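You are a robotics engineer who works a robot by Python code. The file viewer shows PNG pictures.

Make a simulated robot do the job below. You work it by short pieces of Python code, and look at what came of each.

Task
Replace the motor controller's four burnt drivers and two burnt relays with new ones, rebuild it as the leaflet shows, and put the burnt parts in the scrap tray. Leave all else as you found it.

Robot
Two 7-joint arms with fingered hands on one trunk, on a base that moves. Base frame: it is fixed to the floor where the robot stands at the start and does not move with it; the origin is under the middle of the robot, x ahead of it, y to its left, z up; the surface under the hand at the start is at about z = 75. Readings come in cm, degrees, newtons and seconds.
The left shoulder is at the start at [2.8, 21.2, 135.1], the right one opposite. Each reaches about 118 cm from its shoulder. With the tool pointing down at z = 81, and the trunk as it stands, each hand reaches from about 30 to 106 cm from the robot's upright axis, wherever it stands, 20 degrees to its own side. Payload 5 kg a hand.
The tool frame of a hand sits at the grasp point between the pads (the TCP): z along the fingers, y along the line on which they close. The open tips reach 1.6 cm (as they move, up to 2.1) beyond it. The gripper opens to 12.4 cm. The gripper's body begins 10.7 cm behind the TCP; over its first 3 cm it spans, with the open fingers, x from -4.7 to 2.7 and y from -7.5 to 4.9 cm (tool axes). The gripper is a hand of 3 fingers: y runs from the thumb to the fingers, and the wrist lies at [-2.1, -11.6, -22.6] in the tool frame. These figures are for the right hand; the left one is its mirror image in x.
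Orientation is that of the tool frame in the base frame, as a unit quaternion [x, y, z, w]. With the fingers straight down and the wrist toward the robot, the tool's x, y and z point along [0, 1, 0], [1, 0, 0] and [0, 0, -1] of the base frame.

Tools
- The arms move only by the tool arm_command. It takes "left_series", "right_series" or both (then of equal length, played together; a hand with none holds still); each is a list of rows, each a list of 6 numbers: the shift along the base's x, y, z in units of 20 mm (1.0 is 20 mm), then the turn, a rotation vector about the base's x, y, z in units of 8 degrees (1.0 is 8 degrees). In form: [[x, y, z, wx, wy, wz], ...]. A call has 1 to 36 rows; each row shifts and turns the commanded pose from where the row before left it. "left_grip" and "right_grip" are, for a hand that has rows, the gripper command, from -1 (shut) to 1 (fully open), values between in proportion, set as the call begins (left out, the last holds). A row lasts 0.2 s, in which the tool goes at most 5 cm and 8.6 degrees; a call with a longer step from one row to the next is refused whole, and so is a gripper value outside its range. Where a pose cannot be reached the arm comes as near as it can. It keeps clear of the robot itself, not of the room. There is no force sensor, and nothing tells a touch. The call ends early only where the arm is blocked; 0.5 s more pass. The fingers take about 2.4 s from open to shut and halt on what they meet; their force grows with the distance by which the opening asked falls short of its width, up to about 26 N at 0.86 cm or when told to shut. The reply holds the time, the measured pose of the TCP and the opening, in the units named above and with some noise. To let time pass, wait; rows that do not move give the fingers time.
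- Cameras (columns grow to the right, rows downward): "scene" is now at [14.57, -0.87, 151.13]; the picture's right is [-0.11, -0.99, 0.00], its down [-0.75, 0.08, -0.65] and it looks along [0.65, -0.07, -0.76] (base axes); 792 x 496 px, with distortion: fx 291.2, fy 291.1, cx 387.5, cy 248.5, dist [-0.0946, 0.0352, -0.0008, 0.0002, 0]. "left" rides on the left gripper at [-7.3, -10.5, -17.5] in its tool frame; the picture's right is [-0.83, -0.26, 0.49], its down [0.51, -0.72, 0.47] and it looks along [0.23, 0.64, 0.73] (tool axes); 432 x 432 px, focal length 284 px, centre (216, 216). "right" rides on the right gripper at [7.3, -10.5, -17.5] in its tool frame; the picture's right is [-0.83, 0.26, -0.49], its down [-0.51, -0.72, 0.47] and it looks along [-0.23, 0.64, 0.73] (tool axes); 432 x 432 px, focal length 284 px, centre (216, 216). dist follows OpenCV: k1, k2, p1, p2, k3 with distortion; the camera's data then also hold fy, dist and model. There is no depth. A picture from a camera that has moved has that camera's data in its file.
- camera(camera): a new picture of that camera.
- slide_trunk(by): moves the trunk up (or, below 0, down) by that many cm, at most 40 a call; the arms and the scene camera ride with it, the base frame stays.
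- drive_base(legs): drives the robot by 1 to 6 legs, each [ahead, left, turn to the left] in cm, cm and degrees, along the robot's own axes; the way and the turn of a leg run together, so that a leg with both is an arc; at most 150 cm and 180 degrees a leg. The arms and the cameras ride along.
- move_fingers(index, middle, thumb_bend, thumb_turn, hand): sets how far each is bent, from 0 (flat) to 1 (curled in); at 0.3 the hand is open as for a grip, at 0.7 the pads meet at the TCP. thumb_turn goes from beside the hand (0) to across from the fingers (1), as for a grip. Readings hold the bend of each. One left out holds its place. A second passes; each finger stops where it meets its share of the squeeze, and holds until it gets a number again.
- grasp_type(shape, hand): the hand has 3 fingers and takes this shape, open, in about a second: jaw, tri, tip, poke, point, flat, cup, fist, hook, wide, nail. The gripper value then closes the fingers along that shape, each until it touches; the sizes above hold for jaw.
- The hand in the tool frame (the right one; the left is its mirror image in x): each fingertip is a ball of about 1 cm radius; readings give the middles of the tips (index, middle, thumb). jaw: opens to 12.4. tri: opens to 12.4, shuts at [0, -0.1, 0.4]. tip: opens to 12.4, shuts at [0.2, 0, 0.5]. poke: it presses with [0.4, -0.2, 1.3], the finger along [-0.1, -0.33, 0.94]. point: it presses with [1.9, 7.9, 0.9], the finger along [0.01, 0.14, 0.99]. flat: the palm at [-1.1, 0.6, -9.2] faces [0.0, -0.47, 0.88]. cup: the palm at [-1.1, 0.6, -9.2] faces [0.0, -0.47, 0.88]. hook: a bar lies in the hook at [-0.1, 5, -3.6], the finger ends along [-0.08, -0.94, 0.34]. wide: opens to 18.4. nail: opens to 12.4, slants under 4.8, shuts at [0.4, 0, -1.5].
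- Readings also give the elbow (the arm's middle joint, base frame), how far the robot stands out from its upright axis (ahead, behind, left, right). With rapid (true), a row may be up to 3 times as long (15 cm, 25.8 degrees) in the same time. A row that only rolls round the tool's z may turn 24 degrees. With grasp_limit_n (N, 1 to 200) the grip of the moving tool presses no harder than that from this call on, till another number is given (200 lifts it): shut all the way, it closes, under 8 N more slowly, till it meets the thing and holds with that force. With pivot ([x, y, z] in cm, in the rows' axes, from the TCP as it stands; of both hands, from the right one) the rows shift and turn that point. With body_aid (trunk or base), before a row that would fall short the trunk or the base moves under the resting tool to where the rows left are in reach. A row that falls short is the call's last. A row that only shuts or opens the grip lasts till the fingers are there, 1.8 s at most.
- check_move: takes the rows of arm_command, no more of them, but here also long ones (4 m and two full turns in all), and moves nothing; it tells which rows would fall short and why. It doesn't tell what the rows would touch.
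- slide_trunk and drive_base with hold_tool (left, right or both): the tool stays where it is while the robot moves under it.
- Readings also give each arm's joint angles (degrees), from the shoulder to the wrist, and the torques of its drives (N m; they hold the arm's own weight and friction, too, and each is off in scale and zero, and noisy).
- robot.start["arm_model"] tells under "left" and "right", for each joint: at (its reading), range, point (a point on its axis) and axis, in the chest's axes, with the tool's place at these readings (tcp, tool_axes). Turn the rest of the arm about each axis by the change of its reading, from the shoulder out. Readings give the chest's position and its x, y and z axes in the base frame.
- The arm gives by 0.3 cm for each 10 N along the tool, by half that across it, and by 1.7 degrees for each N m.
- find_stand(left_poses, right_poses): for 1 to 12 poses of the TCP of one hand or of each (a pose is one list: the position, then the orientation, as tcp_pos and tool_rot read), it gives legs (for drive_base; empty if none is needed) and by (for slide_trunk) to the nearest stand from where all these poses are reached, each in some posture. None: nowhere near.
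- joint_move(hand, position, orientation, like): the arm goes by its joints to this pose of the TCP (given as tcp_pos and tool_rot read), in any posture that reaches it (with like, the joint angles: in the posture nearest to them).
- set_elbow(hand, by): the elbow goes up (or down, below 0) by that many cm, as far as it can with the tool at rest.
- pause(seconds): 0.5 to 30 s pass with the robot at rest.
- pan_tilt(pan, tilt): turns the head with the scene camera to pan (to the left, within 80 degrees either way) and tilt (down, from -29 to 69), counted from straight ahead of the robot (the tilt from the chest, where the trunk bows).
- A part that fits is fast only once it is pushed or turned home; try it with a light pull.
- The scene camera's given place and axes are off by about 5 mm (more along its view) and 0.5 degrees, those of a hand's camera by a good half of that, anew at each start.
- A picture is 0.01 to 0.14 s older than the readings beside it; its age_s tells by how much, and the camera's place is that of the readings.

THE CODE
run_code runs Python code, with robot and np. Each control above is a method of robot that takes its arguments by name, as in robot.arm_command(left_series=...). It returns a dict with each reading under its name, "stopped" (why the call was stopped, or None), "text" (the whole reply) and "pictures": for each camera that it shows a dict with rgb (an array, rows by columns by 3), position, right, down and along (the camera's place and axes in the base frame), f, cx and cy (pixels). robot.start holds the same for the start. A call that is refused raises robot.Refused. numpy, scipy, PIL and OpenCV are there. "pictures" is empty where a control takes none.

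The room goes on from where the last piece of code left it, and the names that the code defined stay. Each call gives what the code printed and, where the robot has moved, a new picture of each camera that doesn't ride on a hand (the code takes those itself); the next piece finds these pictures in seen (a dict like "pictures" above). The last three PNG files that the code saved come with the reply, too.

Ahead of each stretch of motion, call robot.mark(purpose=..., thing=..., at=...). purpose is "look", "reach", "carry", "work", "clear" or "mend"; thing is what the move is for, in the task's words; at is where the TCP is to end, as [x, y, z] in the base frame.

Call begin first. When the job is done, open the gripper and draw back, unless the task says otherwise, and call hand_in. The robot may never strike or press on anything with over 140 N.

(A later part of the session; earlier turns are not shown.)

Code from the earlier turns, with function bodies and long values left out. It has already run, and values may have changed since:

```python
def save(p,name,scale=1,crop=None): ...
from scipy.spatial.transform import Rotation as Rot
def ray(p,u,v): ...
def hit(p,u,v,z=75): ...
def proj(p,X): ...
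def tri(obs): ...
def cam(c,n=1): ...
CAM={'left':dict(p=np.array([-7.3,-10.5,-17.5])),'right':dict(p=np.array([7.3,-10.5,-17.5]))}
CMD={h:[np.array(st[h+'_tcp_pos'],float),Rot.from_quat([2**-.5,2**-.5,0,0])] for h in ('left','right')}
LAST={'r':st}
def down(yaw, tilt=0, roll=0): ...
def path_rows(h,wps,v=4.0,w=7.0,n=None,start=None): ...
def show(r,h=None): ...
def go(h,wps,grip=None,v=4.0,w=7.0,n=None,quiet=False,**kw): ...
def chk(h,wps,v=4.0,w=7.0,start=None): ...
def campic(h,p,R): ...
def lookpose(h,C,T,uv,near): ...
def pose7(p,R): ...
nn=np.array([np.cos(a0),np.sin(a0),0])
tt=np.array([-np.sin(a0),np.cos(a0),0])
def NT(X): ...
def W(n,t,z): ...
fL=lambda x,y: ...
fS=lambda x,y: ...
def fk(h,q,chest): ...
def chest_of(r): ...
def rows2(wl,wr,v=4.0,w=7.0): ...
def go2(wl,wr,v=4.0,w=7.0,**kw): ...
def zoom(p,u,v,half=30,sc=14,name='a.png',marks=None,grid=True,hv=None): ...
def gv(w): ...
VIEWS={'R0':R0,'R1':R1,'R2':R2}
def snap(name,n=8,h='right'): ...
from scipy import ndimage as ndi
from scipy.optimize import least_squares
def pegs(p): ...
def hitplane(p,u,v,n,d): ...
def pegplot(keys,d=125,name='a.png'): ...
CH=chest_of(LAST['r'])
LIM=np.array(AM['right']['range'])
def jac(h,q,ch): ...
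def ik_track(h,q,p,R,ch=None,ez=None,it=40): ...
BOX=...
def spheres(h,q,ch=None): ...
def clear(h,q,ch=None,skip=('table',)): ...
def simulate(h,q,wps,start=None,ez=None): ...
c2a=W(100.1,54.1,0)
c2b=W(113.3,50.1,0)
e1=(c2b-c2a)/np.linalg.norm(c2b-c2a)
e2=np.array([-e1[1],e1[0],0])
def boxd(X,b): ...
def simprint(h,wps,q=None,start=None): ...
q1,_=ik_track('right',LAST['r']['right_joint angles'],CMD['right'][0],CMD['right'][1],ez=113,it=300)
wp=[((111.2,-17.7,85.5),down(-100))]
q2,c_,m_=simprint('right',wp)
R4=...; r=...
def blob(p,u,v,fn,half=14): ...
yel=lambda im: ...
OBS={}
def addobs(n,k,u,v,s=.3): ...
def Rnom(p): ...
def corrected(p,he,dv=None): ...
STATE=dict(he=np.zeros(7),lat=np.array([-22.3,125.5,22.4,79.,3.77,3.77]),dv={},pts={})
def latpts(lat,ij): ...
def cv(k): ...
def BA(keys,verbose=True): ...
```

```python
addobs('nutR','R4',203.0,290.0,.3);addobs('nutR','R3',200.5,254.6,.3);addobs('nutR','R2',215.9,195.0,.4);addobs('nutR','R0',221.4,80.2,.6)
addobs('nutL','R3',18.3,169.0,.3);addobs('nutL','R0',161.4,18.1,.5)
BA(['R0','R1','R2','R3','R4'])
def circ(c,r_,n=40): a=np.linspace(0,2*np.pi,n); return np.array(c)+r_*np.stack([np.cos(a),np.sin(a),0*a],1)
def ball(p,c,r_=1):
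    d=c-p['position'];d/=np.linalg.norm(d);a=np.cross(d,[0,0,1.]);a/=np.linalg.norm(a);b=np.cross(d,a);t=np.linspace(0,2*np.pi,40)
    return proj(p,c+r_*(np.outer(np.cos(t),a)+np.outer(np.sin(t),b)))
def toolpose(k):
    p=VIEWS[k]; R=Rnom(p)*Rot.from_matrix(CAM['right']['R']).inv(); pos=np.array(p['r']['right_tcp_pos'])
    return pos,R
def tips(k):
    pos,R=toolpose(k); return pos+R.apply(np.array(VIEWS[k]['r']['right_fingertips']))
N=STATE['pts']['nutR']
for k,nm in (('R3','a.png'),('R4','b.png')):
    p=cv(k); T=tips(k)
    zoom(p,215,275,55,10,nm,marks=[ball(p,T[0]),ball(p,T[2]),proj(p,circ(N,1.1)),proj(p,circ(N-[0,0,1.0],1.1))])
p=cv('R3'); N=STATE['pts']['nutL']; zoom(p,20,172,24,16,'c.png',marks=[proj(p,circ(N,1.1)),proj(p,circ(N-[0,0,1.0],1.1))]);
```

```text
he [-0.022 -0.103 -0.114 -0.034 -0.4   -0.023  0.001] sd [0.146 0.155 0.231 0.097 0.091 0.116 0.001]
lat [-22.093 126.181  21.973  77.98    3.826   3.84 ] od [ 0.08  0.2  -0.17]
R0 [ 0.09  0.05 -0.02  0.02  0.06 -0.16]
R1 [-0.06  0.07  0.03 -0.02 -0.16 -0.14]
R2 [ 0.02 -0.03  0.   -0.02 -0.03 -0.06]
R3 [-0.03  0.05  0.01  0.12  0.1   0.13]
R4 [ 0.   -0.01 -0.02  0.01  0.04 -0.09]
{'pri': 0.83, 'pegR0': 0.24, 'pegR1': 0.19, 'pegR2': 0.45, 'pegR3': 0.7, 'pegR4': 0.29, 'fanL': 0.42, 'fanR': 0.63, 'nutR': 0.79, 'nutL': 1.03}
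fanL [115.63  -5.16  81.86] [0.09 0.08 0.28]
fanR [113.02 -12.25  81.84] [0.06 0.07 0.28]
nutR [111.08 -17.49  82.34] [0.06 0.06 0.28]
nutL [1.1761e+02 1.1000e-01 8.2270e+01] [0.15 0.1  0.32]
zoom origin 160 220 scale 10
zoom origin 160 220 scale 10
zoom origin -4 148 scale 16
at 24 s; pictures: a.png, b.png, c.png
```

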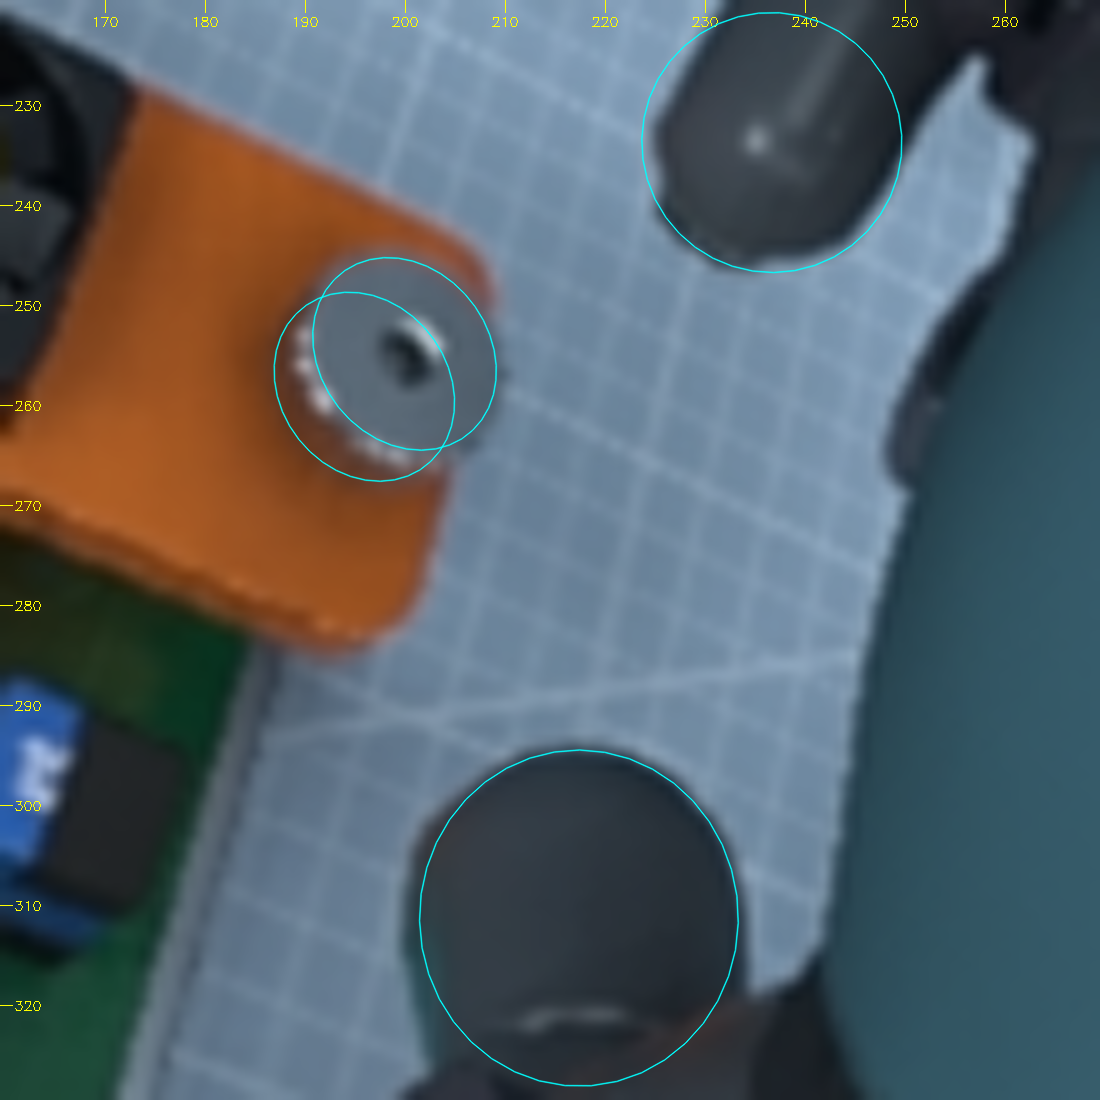

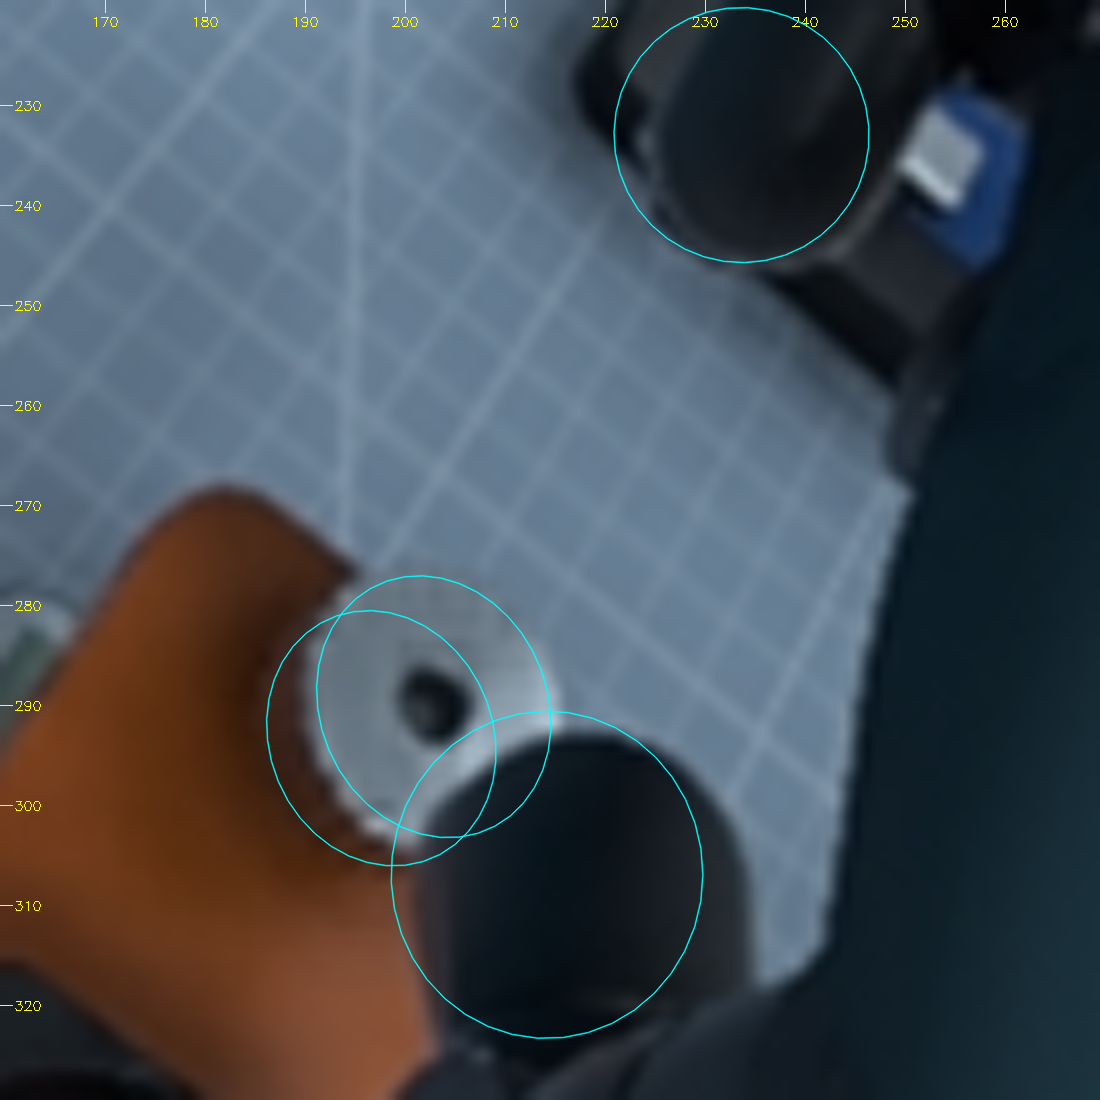

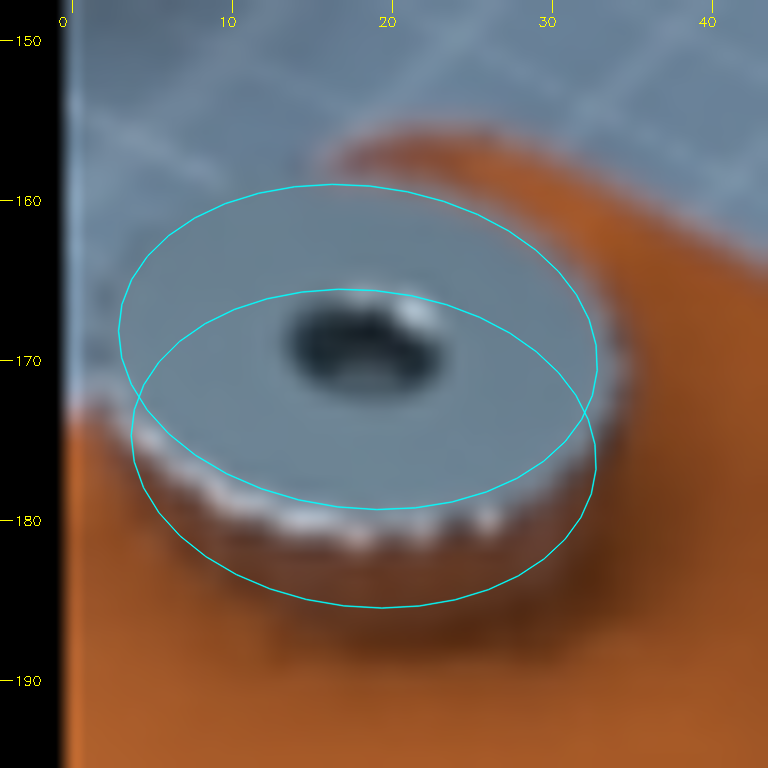

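```python
r=robot.camera(camera='right'); print(r['text']); print(r.keys())
for k in ['R1','R2','R3','R4']:
    p=VIEWS[k]
    if 'r' not in p: continue
    pos,R=toolpose(k); print(k,R.inv().apply(p['position']-pos).round(2),np.degrees((R*Rot.from_quat(p['r']['right_tool_rot']).inv()).as_rotvec()).round(2),p['r']['right_fingertips'],p['r']['right_tcp_pos'],p['position'])
print(LAST['r']['text'])
```

```text
taken
dict_keys(['stopped', 'text', 'taken', 'pictures'])
R3 [  7.21 -10.37 -17.41] [-0.03  0.09 -0.2 ] [[0.43, 3.01, -1.53], [-1.31, -0.38, -5.86], [0.25, -3.31, -1.64]] [106.12, -14.94, 90.18] [ 99.93  -4.05 107.67]
R4 [  7.21 -10.6  -17.64] [ 0.06  0.04 -0.18] [[0.41, 3.09, -1.38], [-1.26, -0.4, -5.73], [0.31, -3.16, -1.54]] [111.4, -17.69, 85.54] [120.33  -8.62 103.24]
t: 24.4
left_tcp_pos: [74.87, 72.98, 95.14]
left_tool_rot: [0.574, 0.816, 0.056, 0.038]
left_grip_width: 12.39
left_shape: jaw
left_bend: [0.3, 0.3, 0.3, 0.97]
left_fingertips: [[-0.93, 7.04, 0.42], [1.61, 7.2, 0.47], [-0.05, -7.18, 0.25]]
left_joint angles: [-6.1, 18.7, 30.3, 140.0, 21.2, -82.9, 12.4]
left_joint torques: [2.96, 13.04, 8.62, 14.94, 0.02, 1.81, -0.26]
left_elbow: [23.41, 65.41, 91.65]
right_tcp_pos: [111.4, -17.69, 85.54]
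right_tool_rot: [0.996, -0.085, 0.0, -0.003]
right_grip_width: 4.13
right_shape: nail
right_bend: [0.67, 0.93, 0.48, 1.0]
right_fingertips: [[0.41, 3.09, -1.38], [-1.26, -0.4, -5.73], [0.31, -3.16, -1.54]]
right_joint angles: [63.4, 33.4, -48.2, 65.7, 20.9, -107.4, 114.5]
right_joint torques: [37.42, 12.75, 13.7, 8.52, -0.99, -0.76, 0.31]
right_elbow: [68.92, -18.22, 110.28]
right joints allow a turn about the tool's z of: [60.0, -200.0]
trunk travel left (down, up): [-53.4, 2.9]
robot x, y, heading: [32.62, 26.78, -0.1]
stands out: [89.8, 26.0, 51.6, 54.6]
chest position: [33.48, 27.05, 135.6]
chest axes: [[0.9725, 0.0, -0.2329], [0.0001, 1.0, 0.0001], [0.2329, -0.0001, 0.9725]]
head pan, tilt: [-5.9, 68.8]
at 24 s; pictures: none, as the robot has not moved
```

```python
def toolpose(k):
    p=VIEWS[k]; R=Rnom(p)*Rot.from_matrix(CAM['right']['R']).inv(); return p['position']-R.apply(CAM['right']['p']),R
def toolcam(he=None):
    return corrected(campic('right',np.zeros(3),Rot.identity()),STATE['he'] if he is None else he)
print(proj(toolcam(),[(0.42,3.05,-1.45),(0.28,-3.23,-1.59)]),'seen (236.5,234.3) (217.3,310.2)')
OFF=np.array([0.35,-0.08,-1.5])
def tcp_for(P_,R,off=None): return np.array(P_,float)-R.apply(OFF if off is None else off)
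NR=STATE['pts']['nutR'].copy(); NL=STATE['pts']['nutL'].copy()
R_=down(-100); tgt=tcp_for(NR+[0,0,0.05],R_); print(tgt)
robot.mark(purpose='reach',thing='right nut of the fan bridge',at=tgt.tolist())
r=go('right',[(tgt+[0,0,2.5],R_),(tgt,R_)],grip=gv(3.6),v=1.5)
print(r['right_fingertips'],r['right_joint torques'])
R5=snap('R5'); print(toolpose('R5')[0].round(2))
p=cv('R5');T=tips('R5');zoom(p,215,270,55,10,'a.png',marks=[ball(p,T[0]),ball(p,T[2]),proj(p,circ(NR,1.2)),proj(p,circ(NR-[0,0,1.2],1.2))]);
```

```text
[[235.63333422 233.87690292]
 [216.58074359 309.38534345]] seen (236.5,234.3) (217.3,310.2)
[110.7242541  -17.50795705  80.89048052]
right t 26.0 tcp [110.69, -17.48, 81.04] err [-0.03  0.03  0.15] [0.2 0.1 0.1] w 3.59 elbow [68.23, -17.67, 109.0] q [61.5, 32.2, -49.5, 62.5, 20.6, -103.4, 116.0]
[[0.46, 2.79, -1.54], [-1.26, -0.4, -5.73], [0.25, -2.89, -1.74]] [36.64, 11.67, 12.95, 8.67, -0.97, -0.98, 0.28]
[110.9  -17.45  80.96]
zoom origin 160 215 scale 10
at 26 s; pictures: scene, a.png
```

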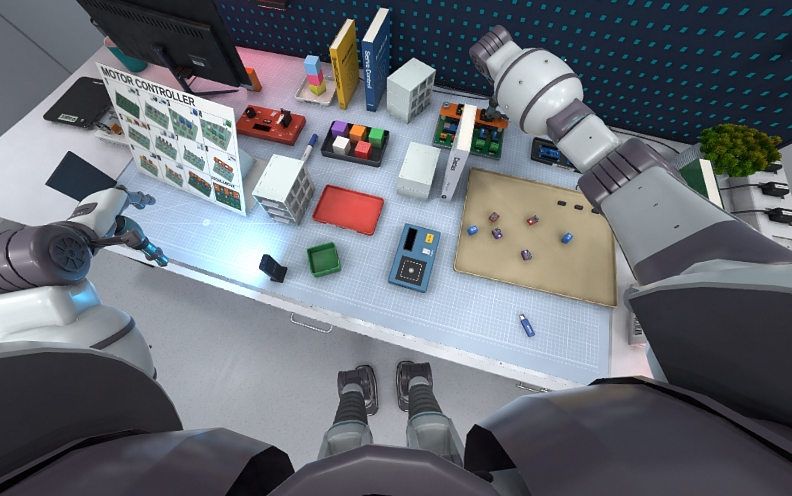

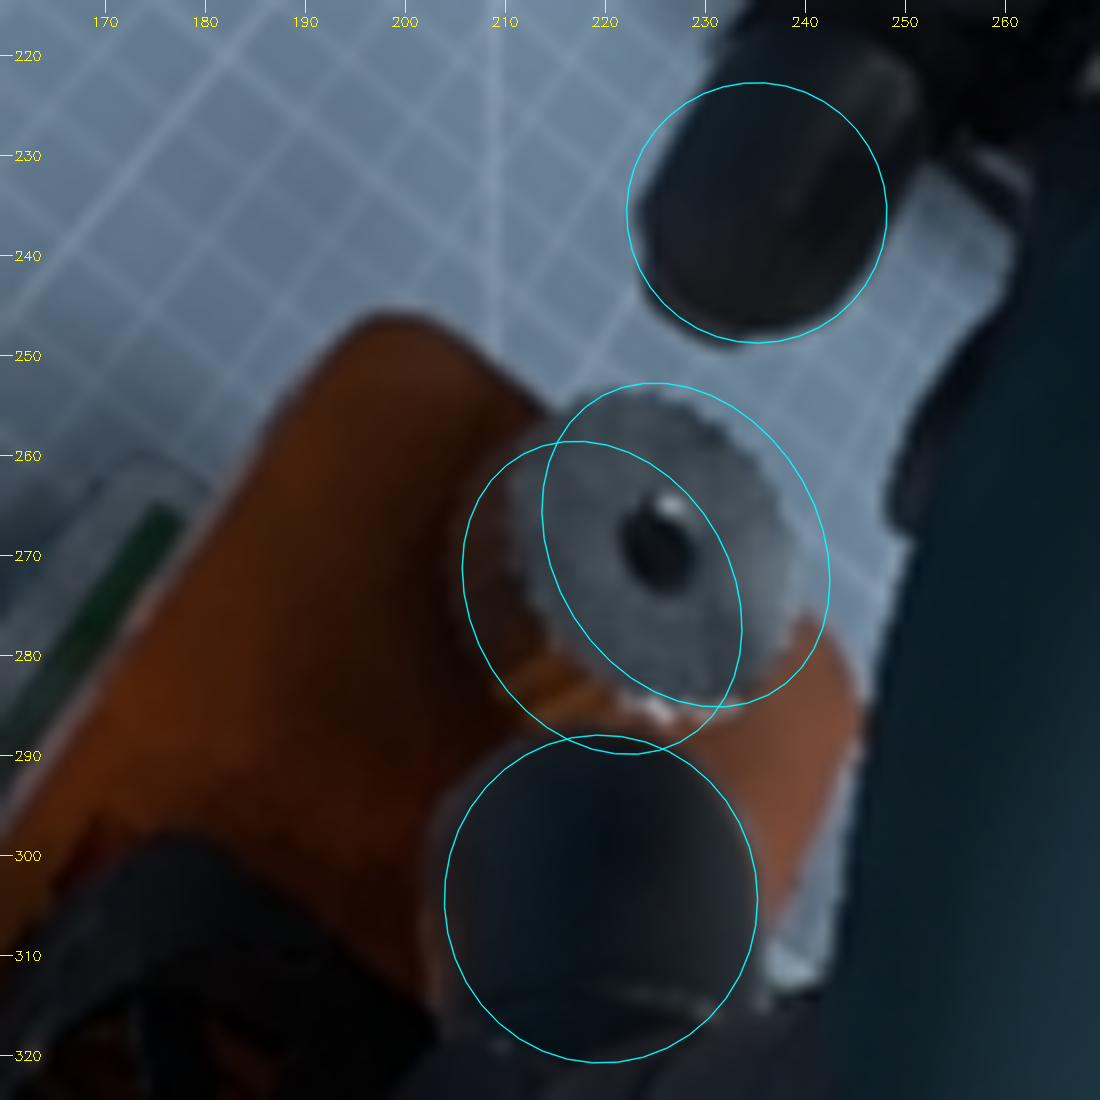

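```python
R5['pegs']=pegs(R5)
addobs('nutR','R5',225.4,268.9,.3)
c=blob(R5,177,343,yel,18);print(c); addobs('fanR','R5',*c,.25)
import inspect
SIG=np.array([.1,.1,.1,.15,.15,.15])
TIPOBS=[((0.42,3.05,-1.45),(236.5,234.3)),((0.28,-3.23,-1.59),(217.3,310.2))]
def BA(keys,verbose=True,fix=False):
    lat=STATE['lat']; PG={}
    for k in keys:
        uv=VIEWS[k].get('pegs')
        if uv is None or len(uv)==0: continue
        _,n_,t_=latpts(lat,np.zeros((1,2))); p=cv(k)
        X=np.array([hitplane(p,u,v,n_,lat[1]) for u,v in uv]); ij=np.stack([(X@t_-lat[2])/lat[4],(X[:,2]-lat[3])/lat[5]],1)
        ok=(np.abs(ij-ij.round()).max(1)<.35)&(ij[:,1].round()>=1); PG[k]=(uv[ok],ij[ok].round())
    names=[n for n in OBS if sum(k in keys for k in OBS[n])>=2]
    X0=[tri([(cv(k),u,v) for k,(u,v,s) in OBS[n].items() if k in keys])[0] for n in names]
    x0=np.r_[STATE['he'],lat,np.zeros(3),np.concatenate([STATE['dv'].get(k,np.zeros(6)) for k in keys]),np.ravel(X0)]
    nk=len(keys)
    def unpack(x):
        he=x[:7];lat=x[7:13];od=x[13:16];dv={k:x[16+6*i:22+6*i].copy() for i,k in enumerate(keys)}
        pri=np.concatenate([dv[k]/SIG for k in keys])
        for k in ('R0','R1'):
            if k in dv:
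                dv[k][5]+=od[2]; dv[k][:2]+=od[:2]+np.radians(od[2])*np.array([-VIEWS[k]['position'][1],VIEWS[k]['position'][0]])
        return he,lat,od,dv,pri,x[16+6*nk:].reshape(-1,3)
    def res(x,parts=False):
        he,lat,od,dv,pri,Xs=unpack(x); cs={k:corrected(VIEWS[k],he,dv[k]) for k in keys}
        o={'pri':np.r_[pri,he/[.3,.3,.3,.3,.3,.3,.002],od/[.3,.3,.3]]}
        tc=toolcam(he); o['tips']=np.concatenate([(proj(tc,a)-b)/1.0 for a,b in TIPOBS])
        for k,(uv,ij) in PG.items():
            if len(uv): o['peg'+k]=((proj(cs[k],latpts(lat,ij)[0])-uv)/.3).ravel()
        for n,X in zip(names,Xs): o[n]=np.concatenate([(proj(cs[k],X)-[u,v])/s for k,(u,v,s) in OBS[n].items() if k in keys])
        return o if parts else np.concatenate(list(o.values()))
    s=least_squares(res,x0,loss='soft_l1',f_scale=2,x_scale='jac')
    he,lat,od,dv,pri,Xs=unpack(s.x); STATE.update(he=he,lat=lat); STATE['dv'].update(dv); STATE['pts'].update(dict(zip(names,Xs)))
    sd=np.sqrt(np.diag(np.linalg.inv(s.jac.T@s.jac)))
    if verbose:
        print('he',he.round(3),'sd',sd[:7].round(3)); print('lat',lat.round(3),'od',od.round(2))
        for k in keys:
            txt=''
            if 'r' in VIEWS[k]:
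                pt,Rt=truetool(k); r=VIEWS[k]['r']
                txt=f" true-read {(pt-r['right_tcp_pos']).round(2)} {np.degrees((Rt*Rot.from_quat(r['right_tool_rot']).inv()).as_rotvec()).round(2)} true-cmd {(pt-VIEWS[k]['cmd'][0]).round(2)} {np.degrees((Rt*VIEWS[k]['cmd'][1].inv()).as_rotvec()).round(2)}"
            print(k,dv[k].round(2),txt)
        print({k:round(float(np.sqrt((v**2).mean())),2) for k,v in res(s.x,True).items()})
        for i,(n,X) in enumerate(zip(names,Xs)): print(n,X.round(2),sd[16+6*nk+3*i:19+6*nk+3*i].round(2))
def truetool(k):
    p=cv(k); tc=toolcam(); R=Rnom(p)*Rnom(tc).inv(); return p['position']-R.apply(tc['position']),R
np.set_printoptions(suppress=True,linewidth=170)
BA(['R0','R1','R2','R3','R4','R5'])
```

```text
(np.float64(182.75576156645295), np.float64(342.32749956679953))
he [-0.082 -0.145 -0.02  -0.112 -0.337  0.074  0.001] sd [0.057 0.076 0.17  0.118 0.113 0.14  0.001]
lat [-22.189 126.211  22.143  77.824   3.828   3.843] od [-0.02  0.1  -0.08]
R0 [ 0.07  0.05 -0.09  0.02  0.04 -0.11] 
R1 [-0.18  0.04  0.07  0.   -0.11 -0.04] 
R2 [ 0.02 -0.08  0.01  0.01  0.03  0.02] 
R3 [-0.03  0.06 -0.02  0.13  0.13  0.13]  true-read [ 0.04 -0.02 -0.15] [ 0.1   0.21 -0.07] true-cmd [0.16 0.04 0.03] [0.26 0.59 0.02]
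R4 [ 0.06  0.02 -0.1  -0.03  0.02 -0.1 ]  true-read [-0.03  0.14  0.04] [ 0.03  0.06 -0.28] true-cmd [0.17 0.15 0.08] [ 0.37  0.03 -0.04]
R5 [-0.05 -0.02  0.15 -0.    0.07 -0.06]  true-read [0.13 0.02 0.08] [ 0.13  0.06 -0.1 ] true-cmd [0.1  0.05 0.23] [0.37 0.16 0.03]
{'pri': 0.58, 'tips': 0.2, 'pegR0': 0.18, 'pegR1': 0.16, 'pegR2': 0.43, 'pegR3': 0.73, 'pegR4': 0.24, 'pegR5': 0.35, 'fanL': 0.32, 'fanR': 1.19, 'nutR': 0.82, 'nutL': 0.86}
fanL [115.71  -5.18  81.71] [0.11 0.11 0.14]
fanR [113.13 -12.27  81.64] [0.08 0.09 0.13]
nutR [111.14 -17.54  82.19] [0.08 0.09 0.14]
nutL [117.73   0.1   82.09] [0.16 0.13 0.21]
at 26 s; pictures: none, as the robot has not moved
```

```python
r=go('right',[(CMD['right'][0]+[-.03,-.05,-.55],None)],quiet=True)
def grip(g,lim=None,h='right',n=1):
    kw={} if lim is None else dict(grasp_limit_n=lim)
    r=robot.arm_command(**{h+'_series':[[0]*6]*n,h+'_grip':g},**kw); LAST['r']=r
    print('grip',r['t'],r[h+'_grip_width'],r[h+'_fingertips'],r[h+'_tcp_pos'],r['stopped']); return r
r=grip(-1,18)
R6=snap('R6'); p=cv('R6');T=tips('R6');zoom(p,215,270,55,10,'a.png',marks=[ball(p,T[0]),ball(p,T[2])]); print(r['right_joint torques'])
```

```text
grip 28.2 2.2 [[0.48, 1.83, -1.5], [-1.29, -0.53, -6.03], [0.29, -1.95, -1.78]] [110.88, -17.55, 80.58] None
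zoom origin 160 215 scale 10
[33.17, 11.33, 11.49, 7.37, -0.58, -0.85, 0.23]
at 28 s; pictures: scene, a.png
```

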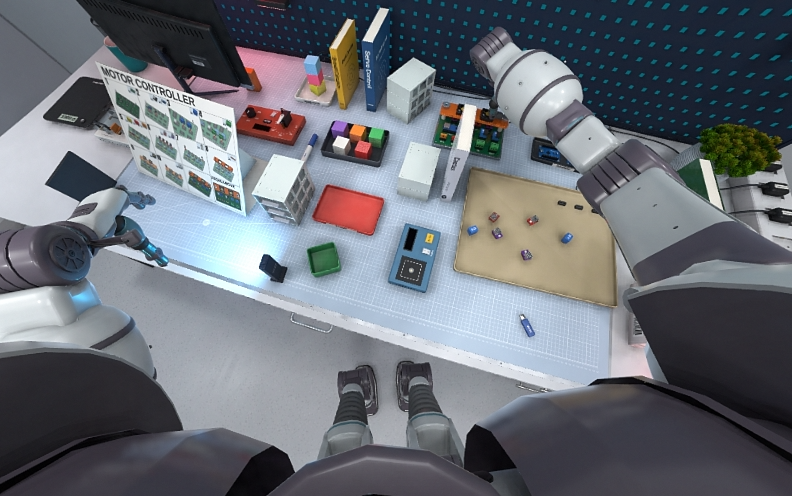

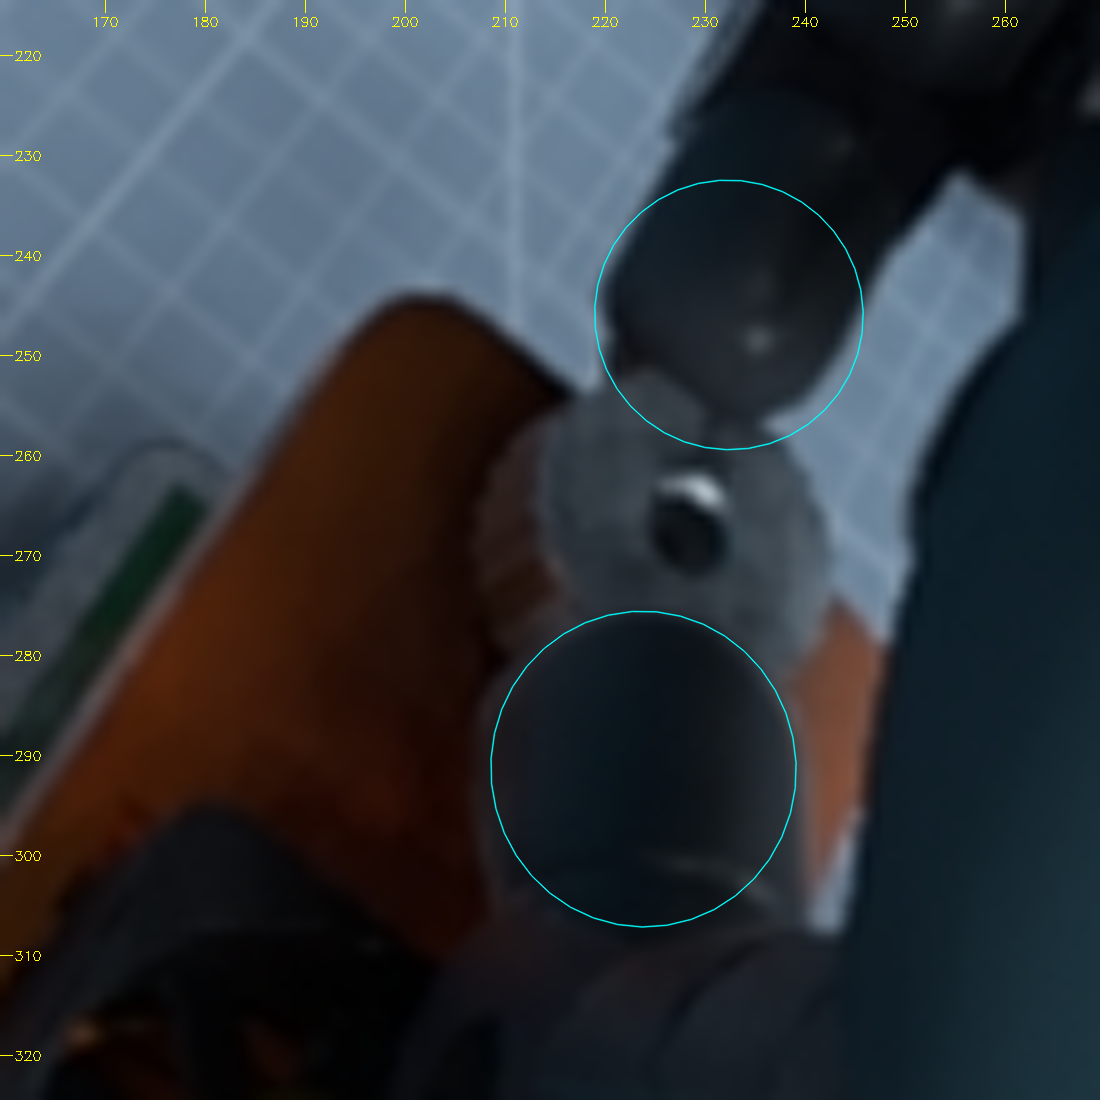

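```python
def yaw_of(R): y=R.apply([0,1,0]); return np.degrees(np.arctan2(y[1],y[0]))
def turn(dyaw,off=None,dz=0,step=8.4,grip=None,h='right',quiet=False,**kw):
    off=OFF if off is None else np.array(off); p,R=CMD[h]; c=p+R.apply(off)
    N=int(np.ceil(abs(dyaw)/step+ (1.0 if abs(dyaw)>3*step else 0))); wts=np.ones(N)
    if abs(dyaw)>3*step: wts[0]=wts[-1]=.5
    f=np.r_[0,np.cumsum(wts)]/wts.sum()
    Ps=[c+np.array([0,0,dz*a])-(Rot.from_euler('z',dyaw*a,degrees=True)*R).apply(off) for a in f]
    rows=[np.r_[(Ps[i+1]-Ps[i])/2,0,0,dyaw*(f[i+1]-f[i])/8].tolist() for i in range(N)]
    a={h+'_series':rows}
    if grip is not None: a[h+'_grip']=grip
    if step>8.6: a['rapid']=True
    r=robot.arm_command(**a,**kw); LAST['r']=r
    CMD[h]=[Ps[-1],Rot.from_euler('z',dyaw,degrees=True)*R]
    if r['stopped'] : print(r['text'])
    if not quiet: show(r,h); print('   tips',r[h+'_fingertips'][0],r[h+'_fingertips'][2],'tq',r[h+'_joint torques'])
    return r
OFFN=np.array([0.37,-0.06,-1.6])
robot.mark(purpose='work',thing='right nut of the fan bridge',at=CMD['right'][0].tolist())
r=turn(60,OFFN,dz=0.02)
R7=snap('R7'); R7['pegs']=pegs(R7); p=cv('R7'); save(R7,'a.png',2.5)
zoom(p,200,280,75,7,'b.png',marks=[proj(p,STATE['pts'][n]) for n in ('nutR','fanR','fanL')]);
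```

```text
right t 30.8 tcp [110.98, -17.68, 80.54] err [0.1  0.21 0.18] [-0.2 -0.1 -0.2] w 1.96 elbow [60.47, -27.75, 111.99] q [57.1, 48.2, -57.1, 80.8, 25.5, -68.7, 76.2]
   tips [0.48, 1.83, -1.5] [0.65, -2.0, -1.69] tq [28.06, 21.36, 15.81, 4.45, -0.97, -1.28, 0.09]
zoom origin 125 205 scale 7
at 31 s; pictures: scene, a.png, b.png
```

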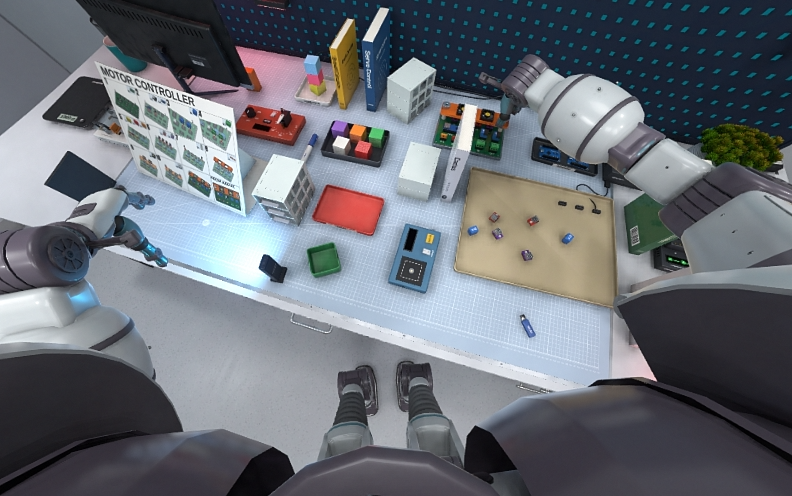

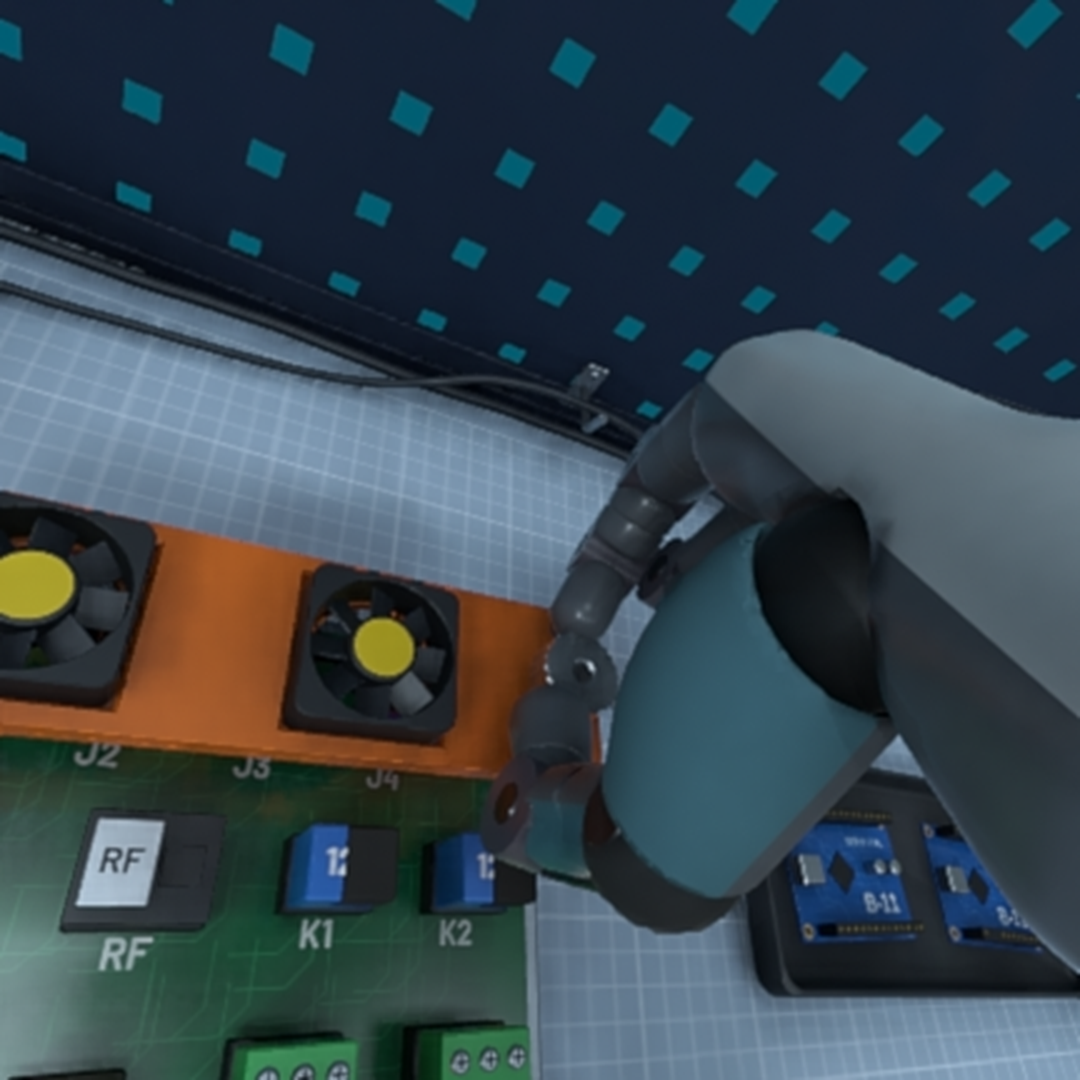

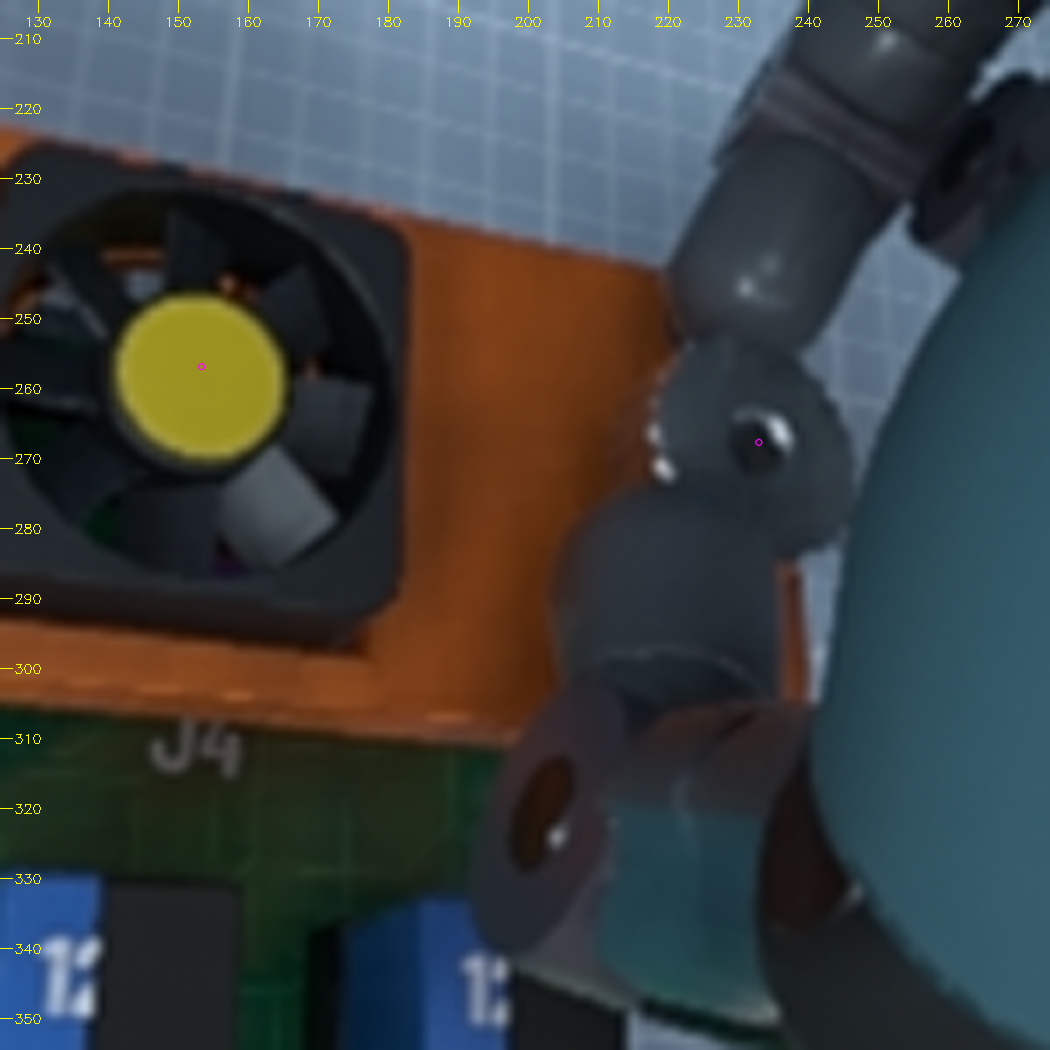

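```python
def intool(u,v,z): return hit(toolcam(),u,v,z)
print('R6',intool(228.4,266.7,-1.62),'R7',intool(233.2,267.6,-1.65),'R5',intool(225.4,268.9,-1.07))
addobs('nutR','R6',228.4,266.7,.4); R6['pegs']=pegs(R6)
addobs('fanR','R6',*blob(R6,186,341,yel,20),.3); addobs('fanR','R5',*blob(R5,183,342,yel,20),.25)
addobs('fanR','R7',*blob(R7,153,258,yel,20),.25)
BA(['R0','R1','R2','R3','R4','R5','R6','R7'])
print(CMD['right'][0]+CMD['right'][1].apply(OFFN))
```

```text
R6 [ 0.37731256 -0.01874236 -1.62      ] R7 [ 0.01616208  0.09413142 -1.65      ] R5 [ 0.31208377  0.05224641 -1.07      ]
he [-0.083 -0.145 -0.006 -0.138 -0.309  0.116  0.   ] sd [0.055 0.073 0.154 0.111 0.105 0.136 0.001]
lat [-22.206 126.15   22.153  77.86    3.825   3.839] od [-0.01  0.09 -0.05]
R0 [ 0.09  0.07 -0.1   0.02  0.05 -0.08] 
R1 [-0.15  0.06  0.06 -0.01 -0.1  -0.01] 
R2 [ 0.01 -0.09  0.01  0.    0.03  0.05] 
R3 [-0.07  0.04 -0.01  0.12  0.13  0.18]  true-read [ 0.01 -0.04 -0.14] [ 0.1   0.21 -0.03] true-cmd [0.13 0.02 0.04] [0.26 0.59 0.07]
R4 [ 0.02 -0.   -0.07  0.01  0.07 -0.04]  true-read [-0.08  0.11  0.08] [ 0.07  0.11 -0.22] true-cmd [0.12 0.12 0.12] [0.41 0.08 0.02]
R5 [-0.09 -0.04  0.18  0.02  0.1  -0.02]  true-read [ 0.09 -0.    0.11] [ 0.16  0.09 -0.06] true-cmd [0.06 0.03 0.26] [0.39 0.19 0.07]
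R6 [ 0.08  0.11 -0.05 -0.03 -0.18 -0.07]  true-read [-0.07  0.11  0.09] [-0.06 -0.19 -0.12] true-cmd [0.11 0.12 0.33] [ 0.62 -0.25  0.01]
R7 [ 0.04 -0.02  0.01 -0.09  0.02 -0.16]  true-read [0.07 0.11 0.04] [-0.02  0.17 -0.34] true-cmd [0.17 0.32 0.22] [-0.23  0.08 -0.54]
{'pri': 0.62, 'tips': 0.3, 'pegR0': 0.19, 'pegR1': 0.16, 'pegR2': 0.43, 'pegR3': 0.71, 'pegR4': 0.26, 'pegR5': 0.37, 'pegR6': 0.41, 'pegR7': 0.18, 'fanL': 0.32, 'fanR': 1.72, 'nutR': 0.77, 'nutL': 0.87}
fanL [115.66  -5.2   81.74] [0.1  0.1  0.13]
fanR [113.04 -12.29  81.69] [0.07 0.08 0.12]
nutR [111.1  -17.55  82.22] [0.06 0.08 0.13]
nutL [117.67   0.07  82.13] [0.16 0.12 0.21]
[111.06905186 -17.56311841  81.96048052]
at 31 s; pictures: none, as the robot has not moved
```

```python
BIAS=np.array([0.12,0.12,0.1])
def turn(dyaw,off=None,dz=0,step=8.4,grip=None,h='right',quiet=False,centre=None,**kw):
    off=OFF if off is None else np.array(off); p,R=CMD[h]; c=p+R.apply(off)
    c1=c if centre is None else np.array(centre,float)
    N=int(np.ceil(abs(dyaw)/step+ (1.0 if abs(dyaw)>3*step else 0))); wts=np.ones(N)
    if abs(dyaw)>3*step: wts[0]=wts[-1]=.5
    f=np.r_[0,np.cumsum(wts)]/wts.sum()
    Ps=[c+(c1-c)*min(1,i/min(N,3))+np.array([0,0,dz*a])-(Rot.from_euler('z',dyaw*a,degrees=True)*R).apply(off) for i,a in enumerate(f)]
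    rows=[np.r_[(Ps[i+1]-Ps[i])/2,0,0,dyaw*(f[i+1]-f[i])/8].tolist() for i in range(N)]
    a={h+'_series':rows}
    if grip is not None: a[h+'_grip']=grip
    if step>8.6: a['rapid']=True
    r=robot.arm_command(**a,**kw); LAST['r']=r
    CMD[h]=[Ps[-1],Rot.from_euler('z',dyaw,degrees=True)*R]
    if r['stopped'] : print(r['text'])
    if not quiet: show(r,h); print('   tips',r[h+'_fingertips'][0],r[h+'_fingertips'][2],'tq',r[h+'_joint torques'])
    return r
# clean up the commanded orientation (it carried the reading's noise since the drive)
print(np.degrees((CMD['right'][1]*down(-40).inv()).as_rotvec()))
r=turn(105,OFFN,dz=0.05,centre=[110.96,-17.75,82.02])
R8=snap('R8'); R8['pegs']=pegs(R8); p=cv('R8'); save(R8,'a.png',2.5)
zoom(p,220,270,45,12,'b.png',marks=[proj(p,STATE['pts'][n]) for n in ('nutR','fanR','fanL')]);
```

```text
[ 0.  0. -0.]
right t 34.0 tcp [111.45, -17.4, 80.74] err [0.13 0.45 0.27] [ 1.2 -0.6 -0.4] w 1.62 elbow [65.51, -25.46, 114.58] q [65.9, 44.2, -56.5, 48.5, 105.5, -64.5, -78.9]
   tips [0.53, 1.82, -1.44] [0.99, -1.9, -1.61] tq [32.62, 19.25, 11.84, 2.56, -0.59, 0.31, -0.06]
zoom origin 175 225 scale 12
at 34 s; pictures: scene, a.png, b.png
```

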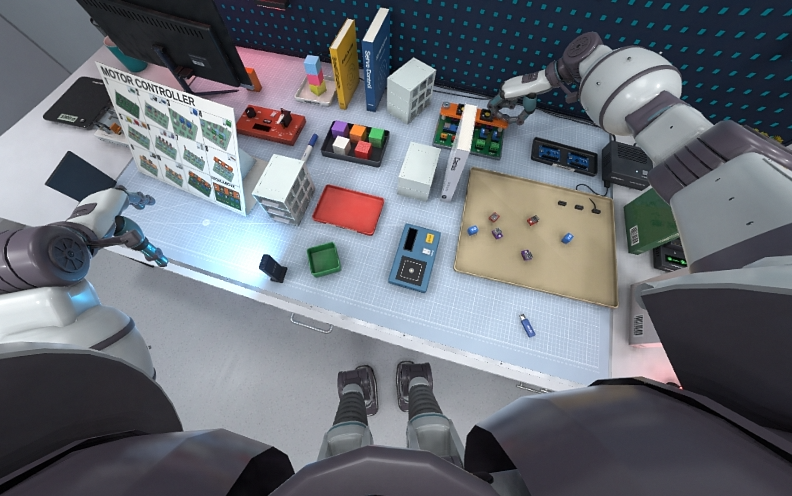

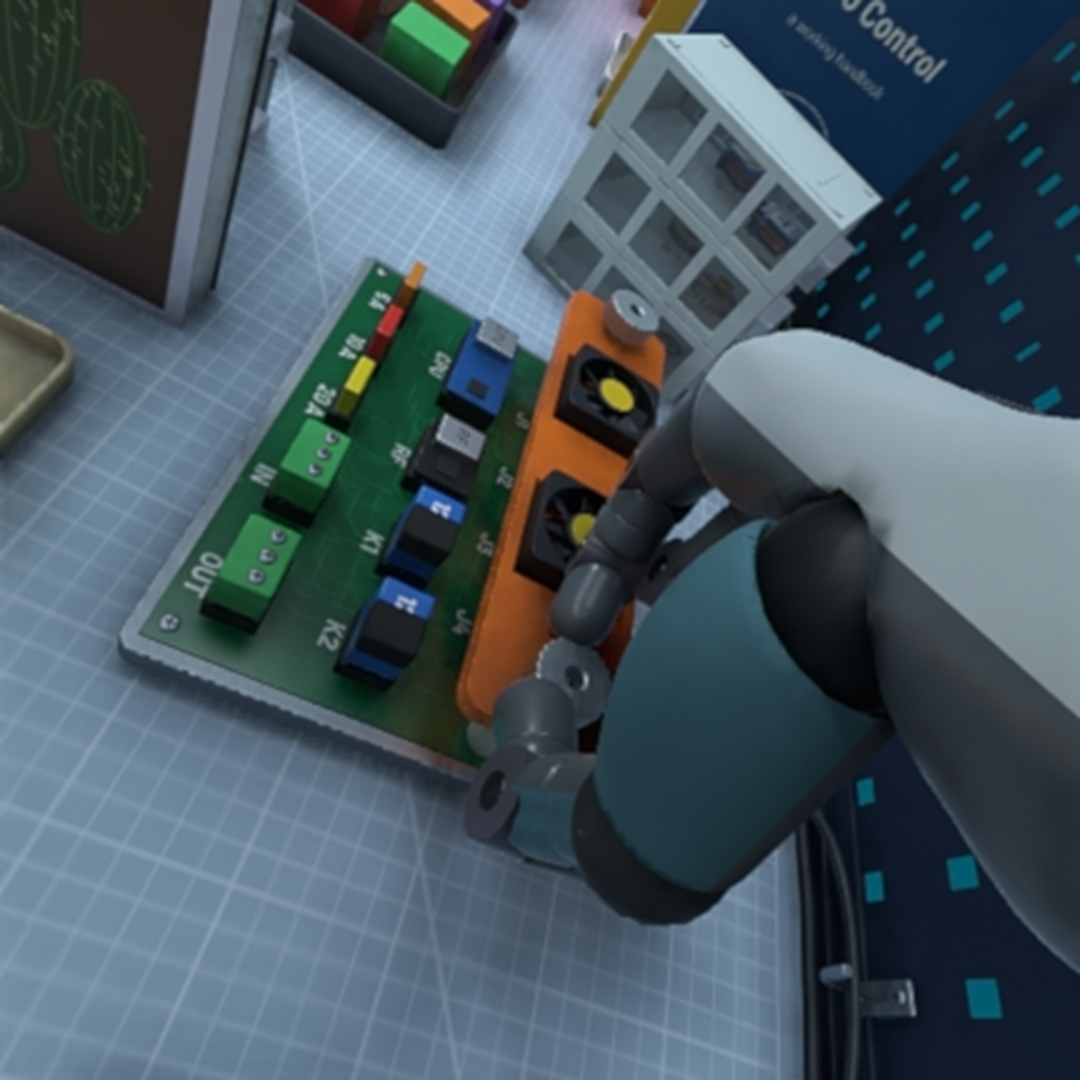

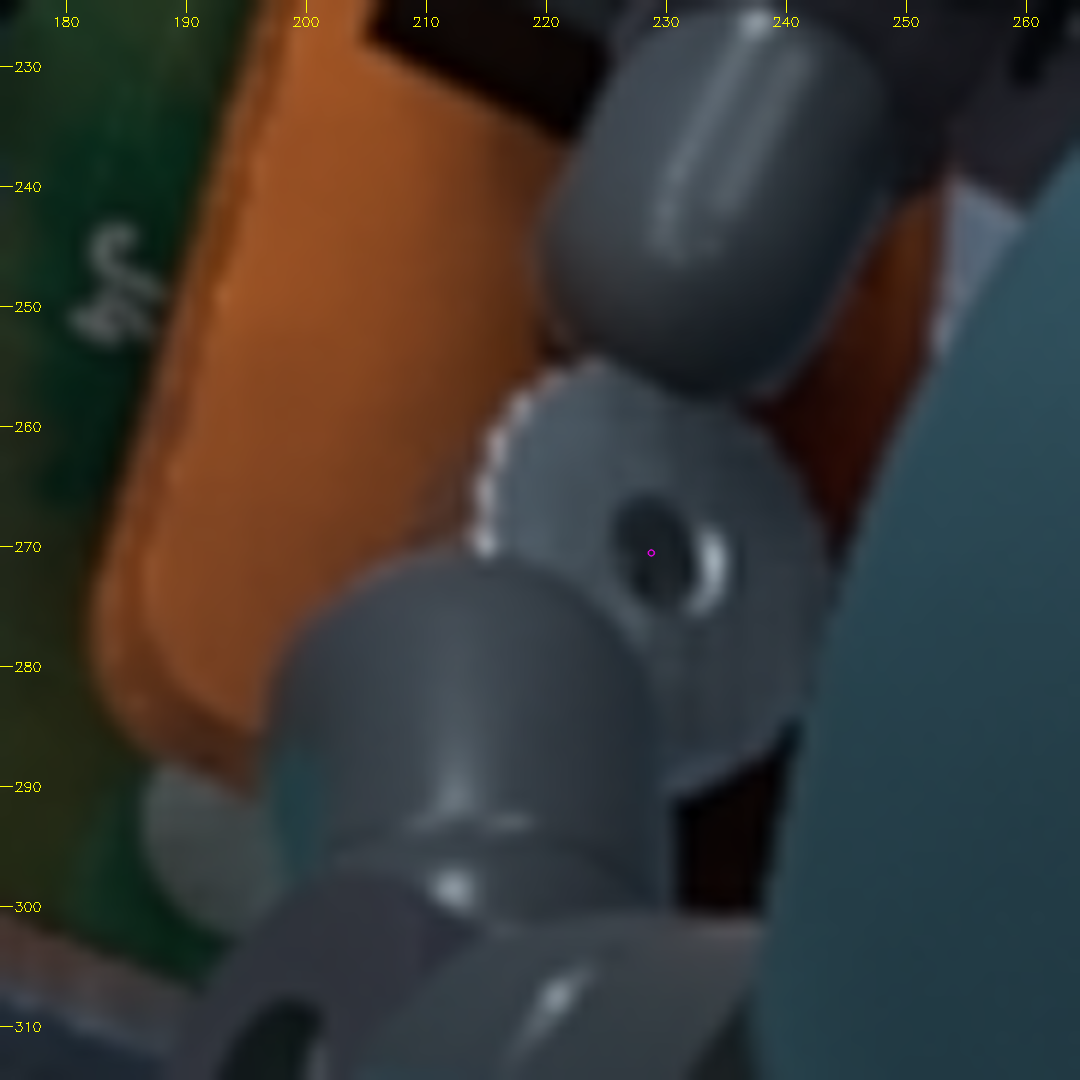

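```python
r=grip(gv(3.6)); print(r['right_joint torques']); show(r,'right')
R9=snap('R9',12); R9['pegs']=pegs(R9)
addobs('fanL','R9',*blob(R9,246,158,yel,12),.25); 
zoom(R9,228,270,28,18,'a.png'); zoom(R9,252,125,25,18,'b.png'); save(R9,'c.png',2.5)
```

```text
grip 36.1 3.94 [[0.38, 2.95, -1.47], [-1.25, -0.43, -5.7], [0.29, -2.99, -1.6]] [111.34, -17.93, 80.86] None
[29.98, 12.07, 10.84, 6.06, 1.27, -0.05, 0.27]
right t 36.1 tcp [111.34, -17.93, 80.86] err [ 0.02 -0.08  0.39] [ 0.6 -0.5 -0.1] w 3.94 elbow [65.89, -25.33, 114.48] q [66.4, 44.0, -56.7, 47.6, 105.2, -65.2, -79.3]
zoom origin 200 242 scale 18
zoom origin 227 100 scale 18
at 36 s; pictures: scene, a.png, b.png, c.png
```

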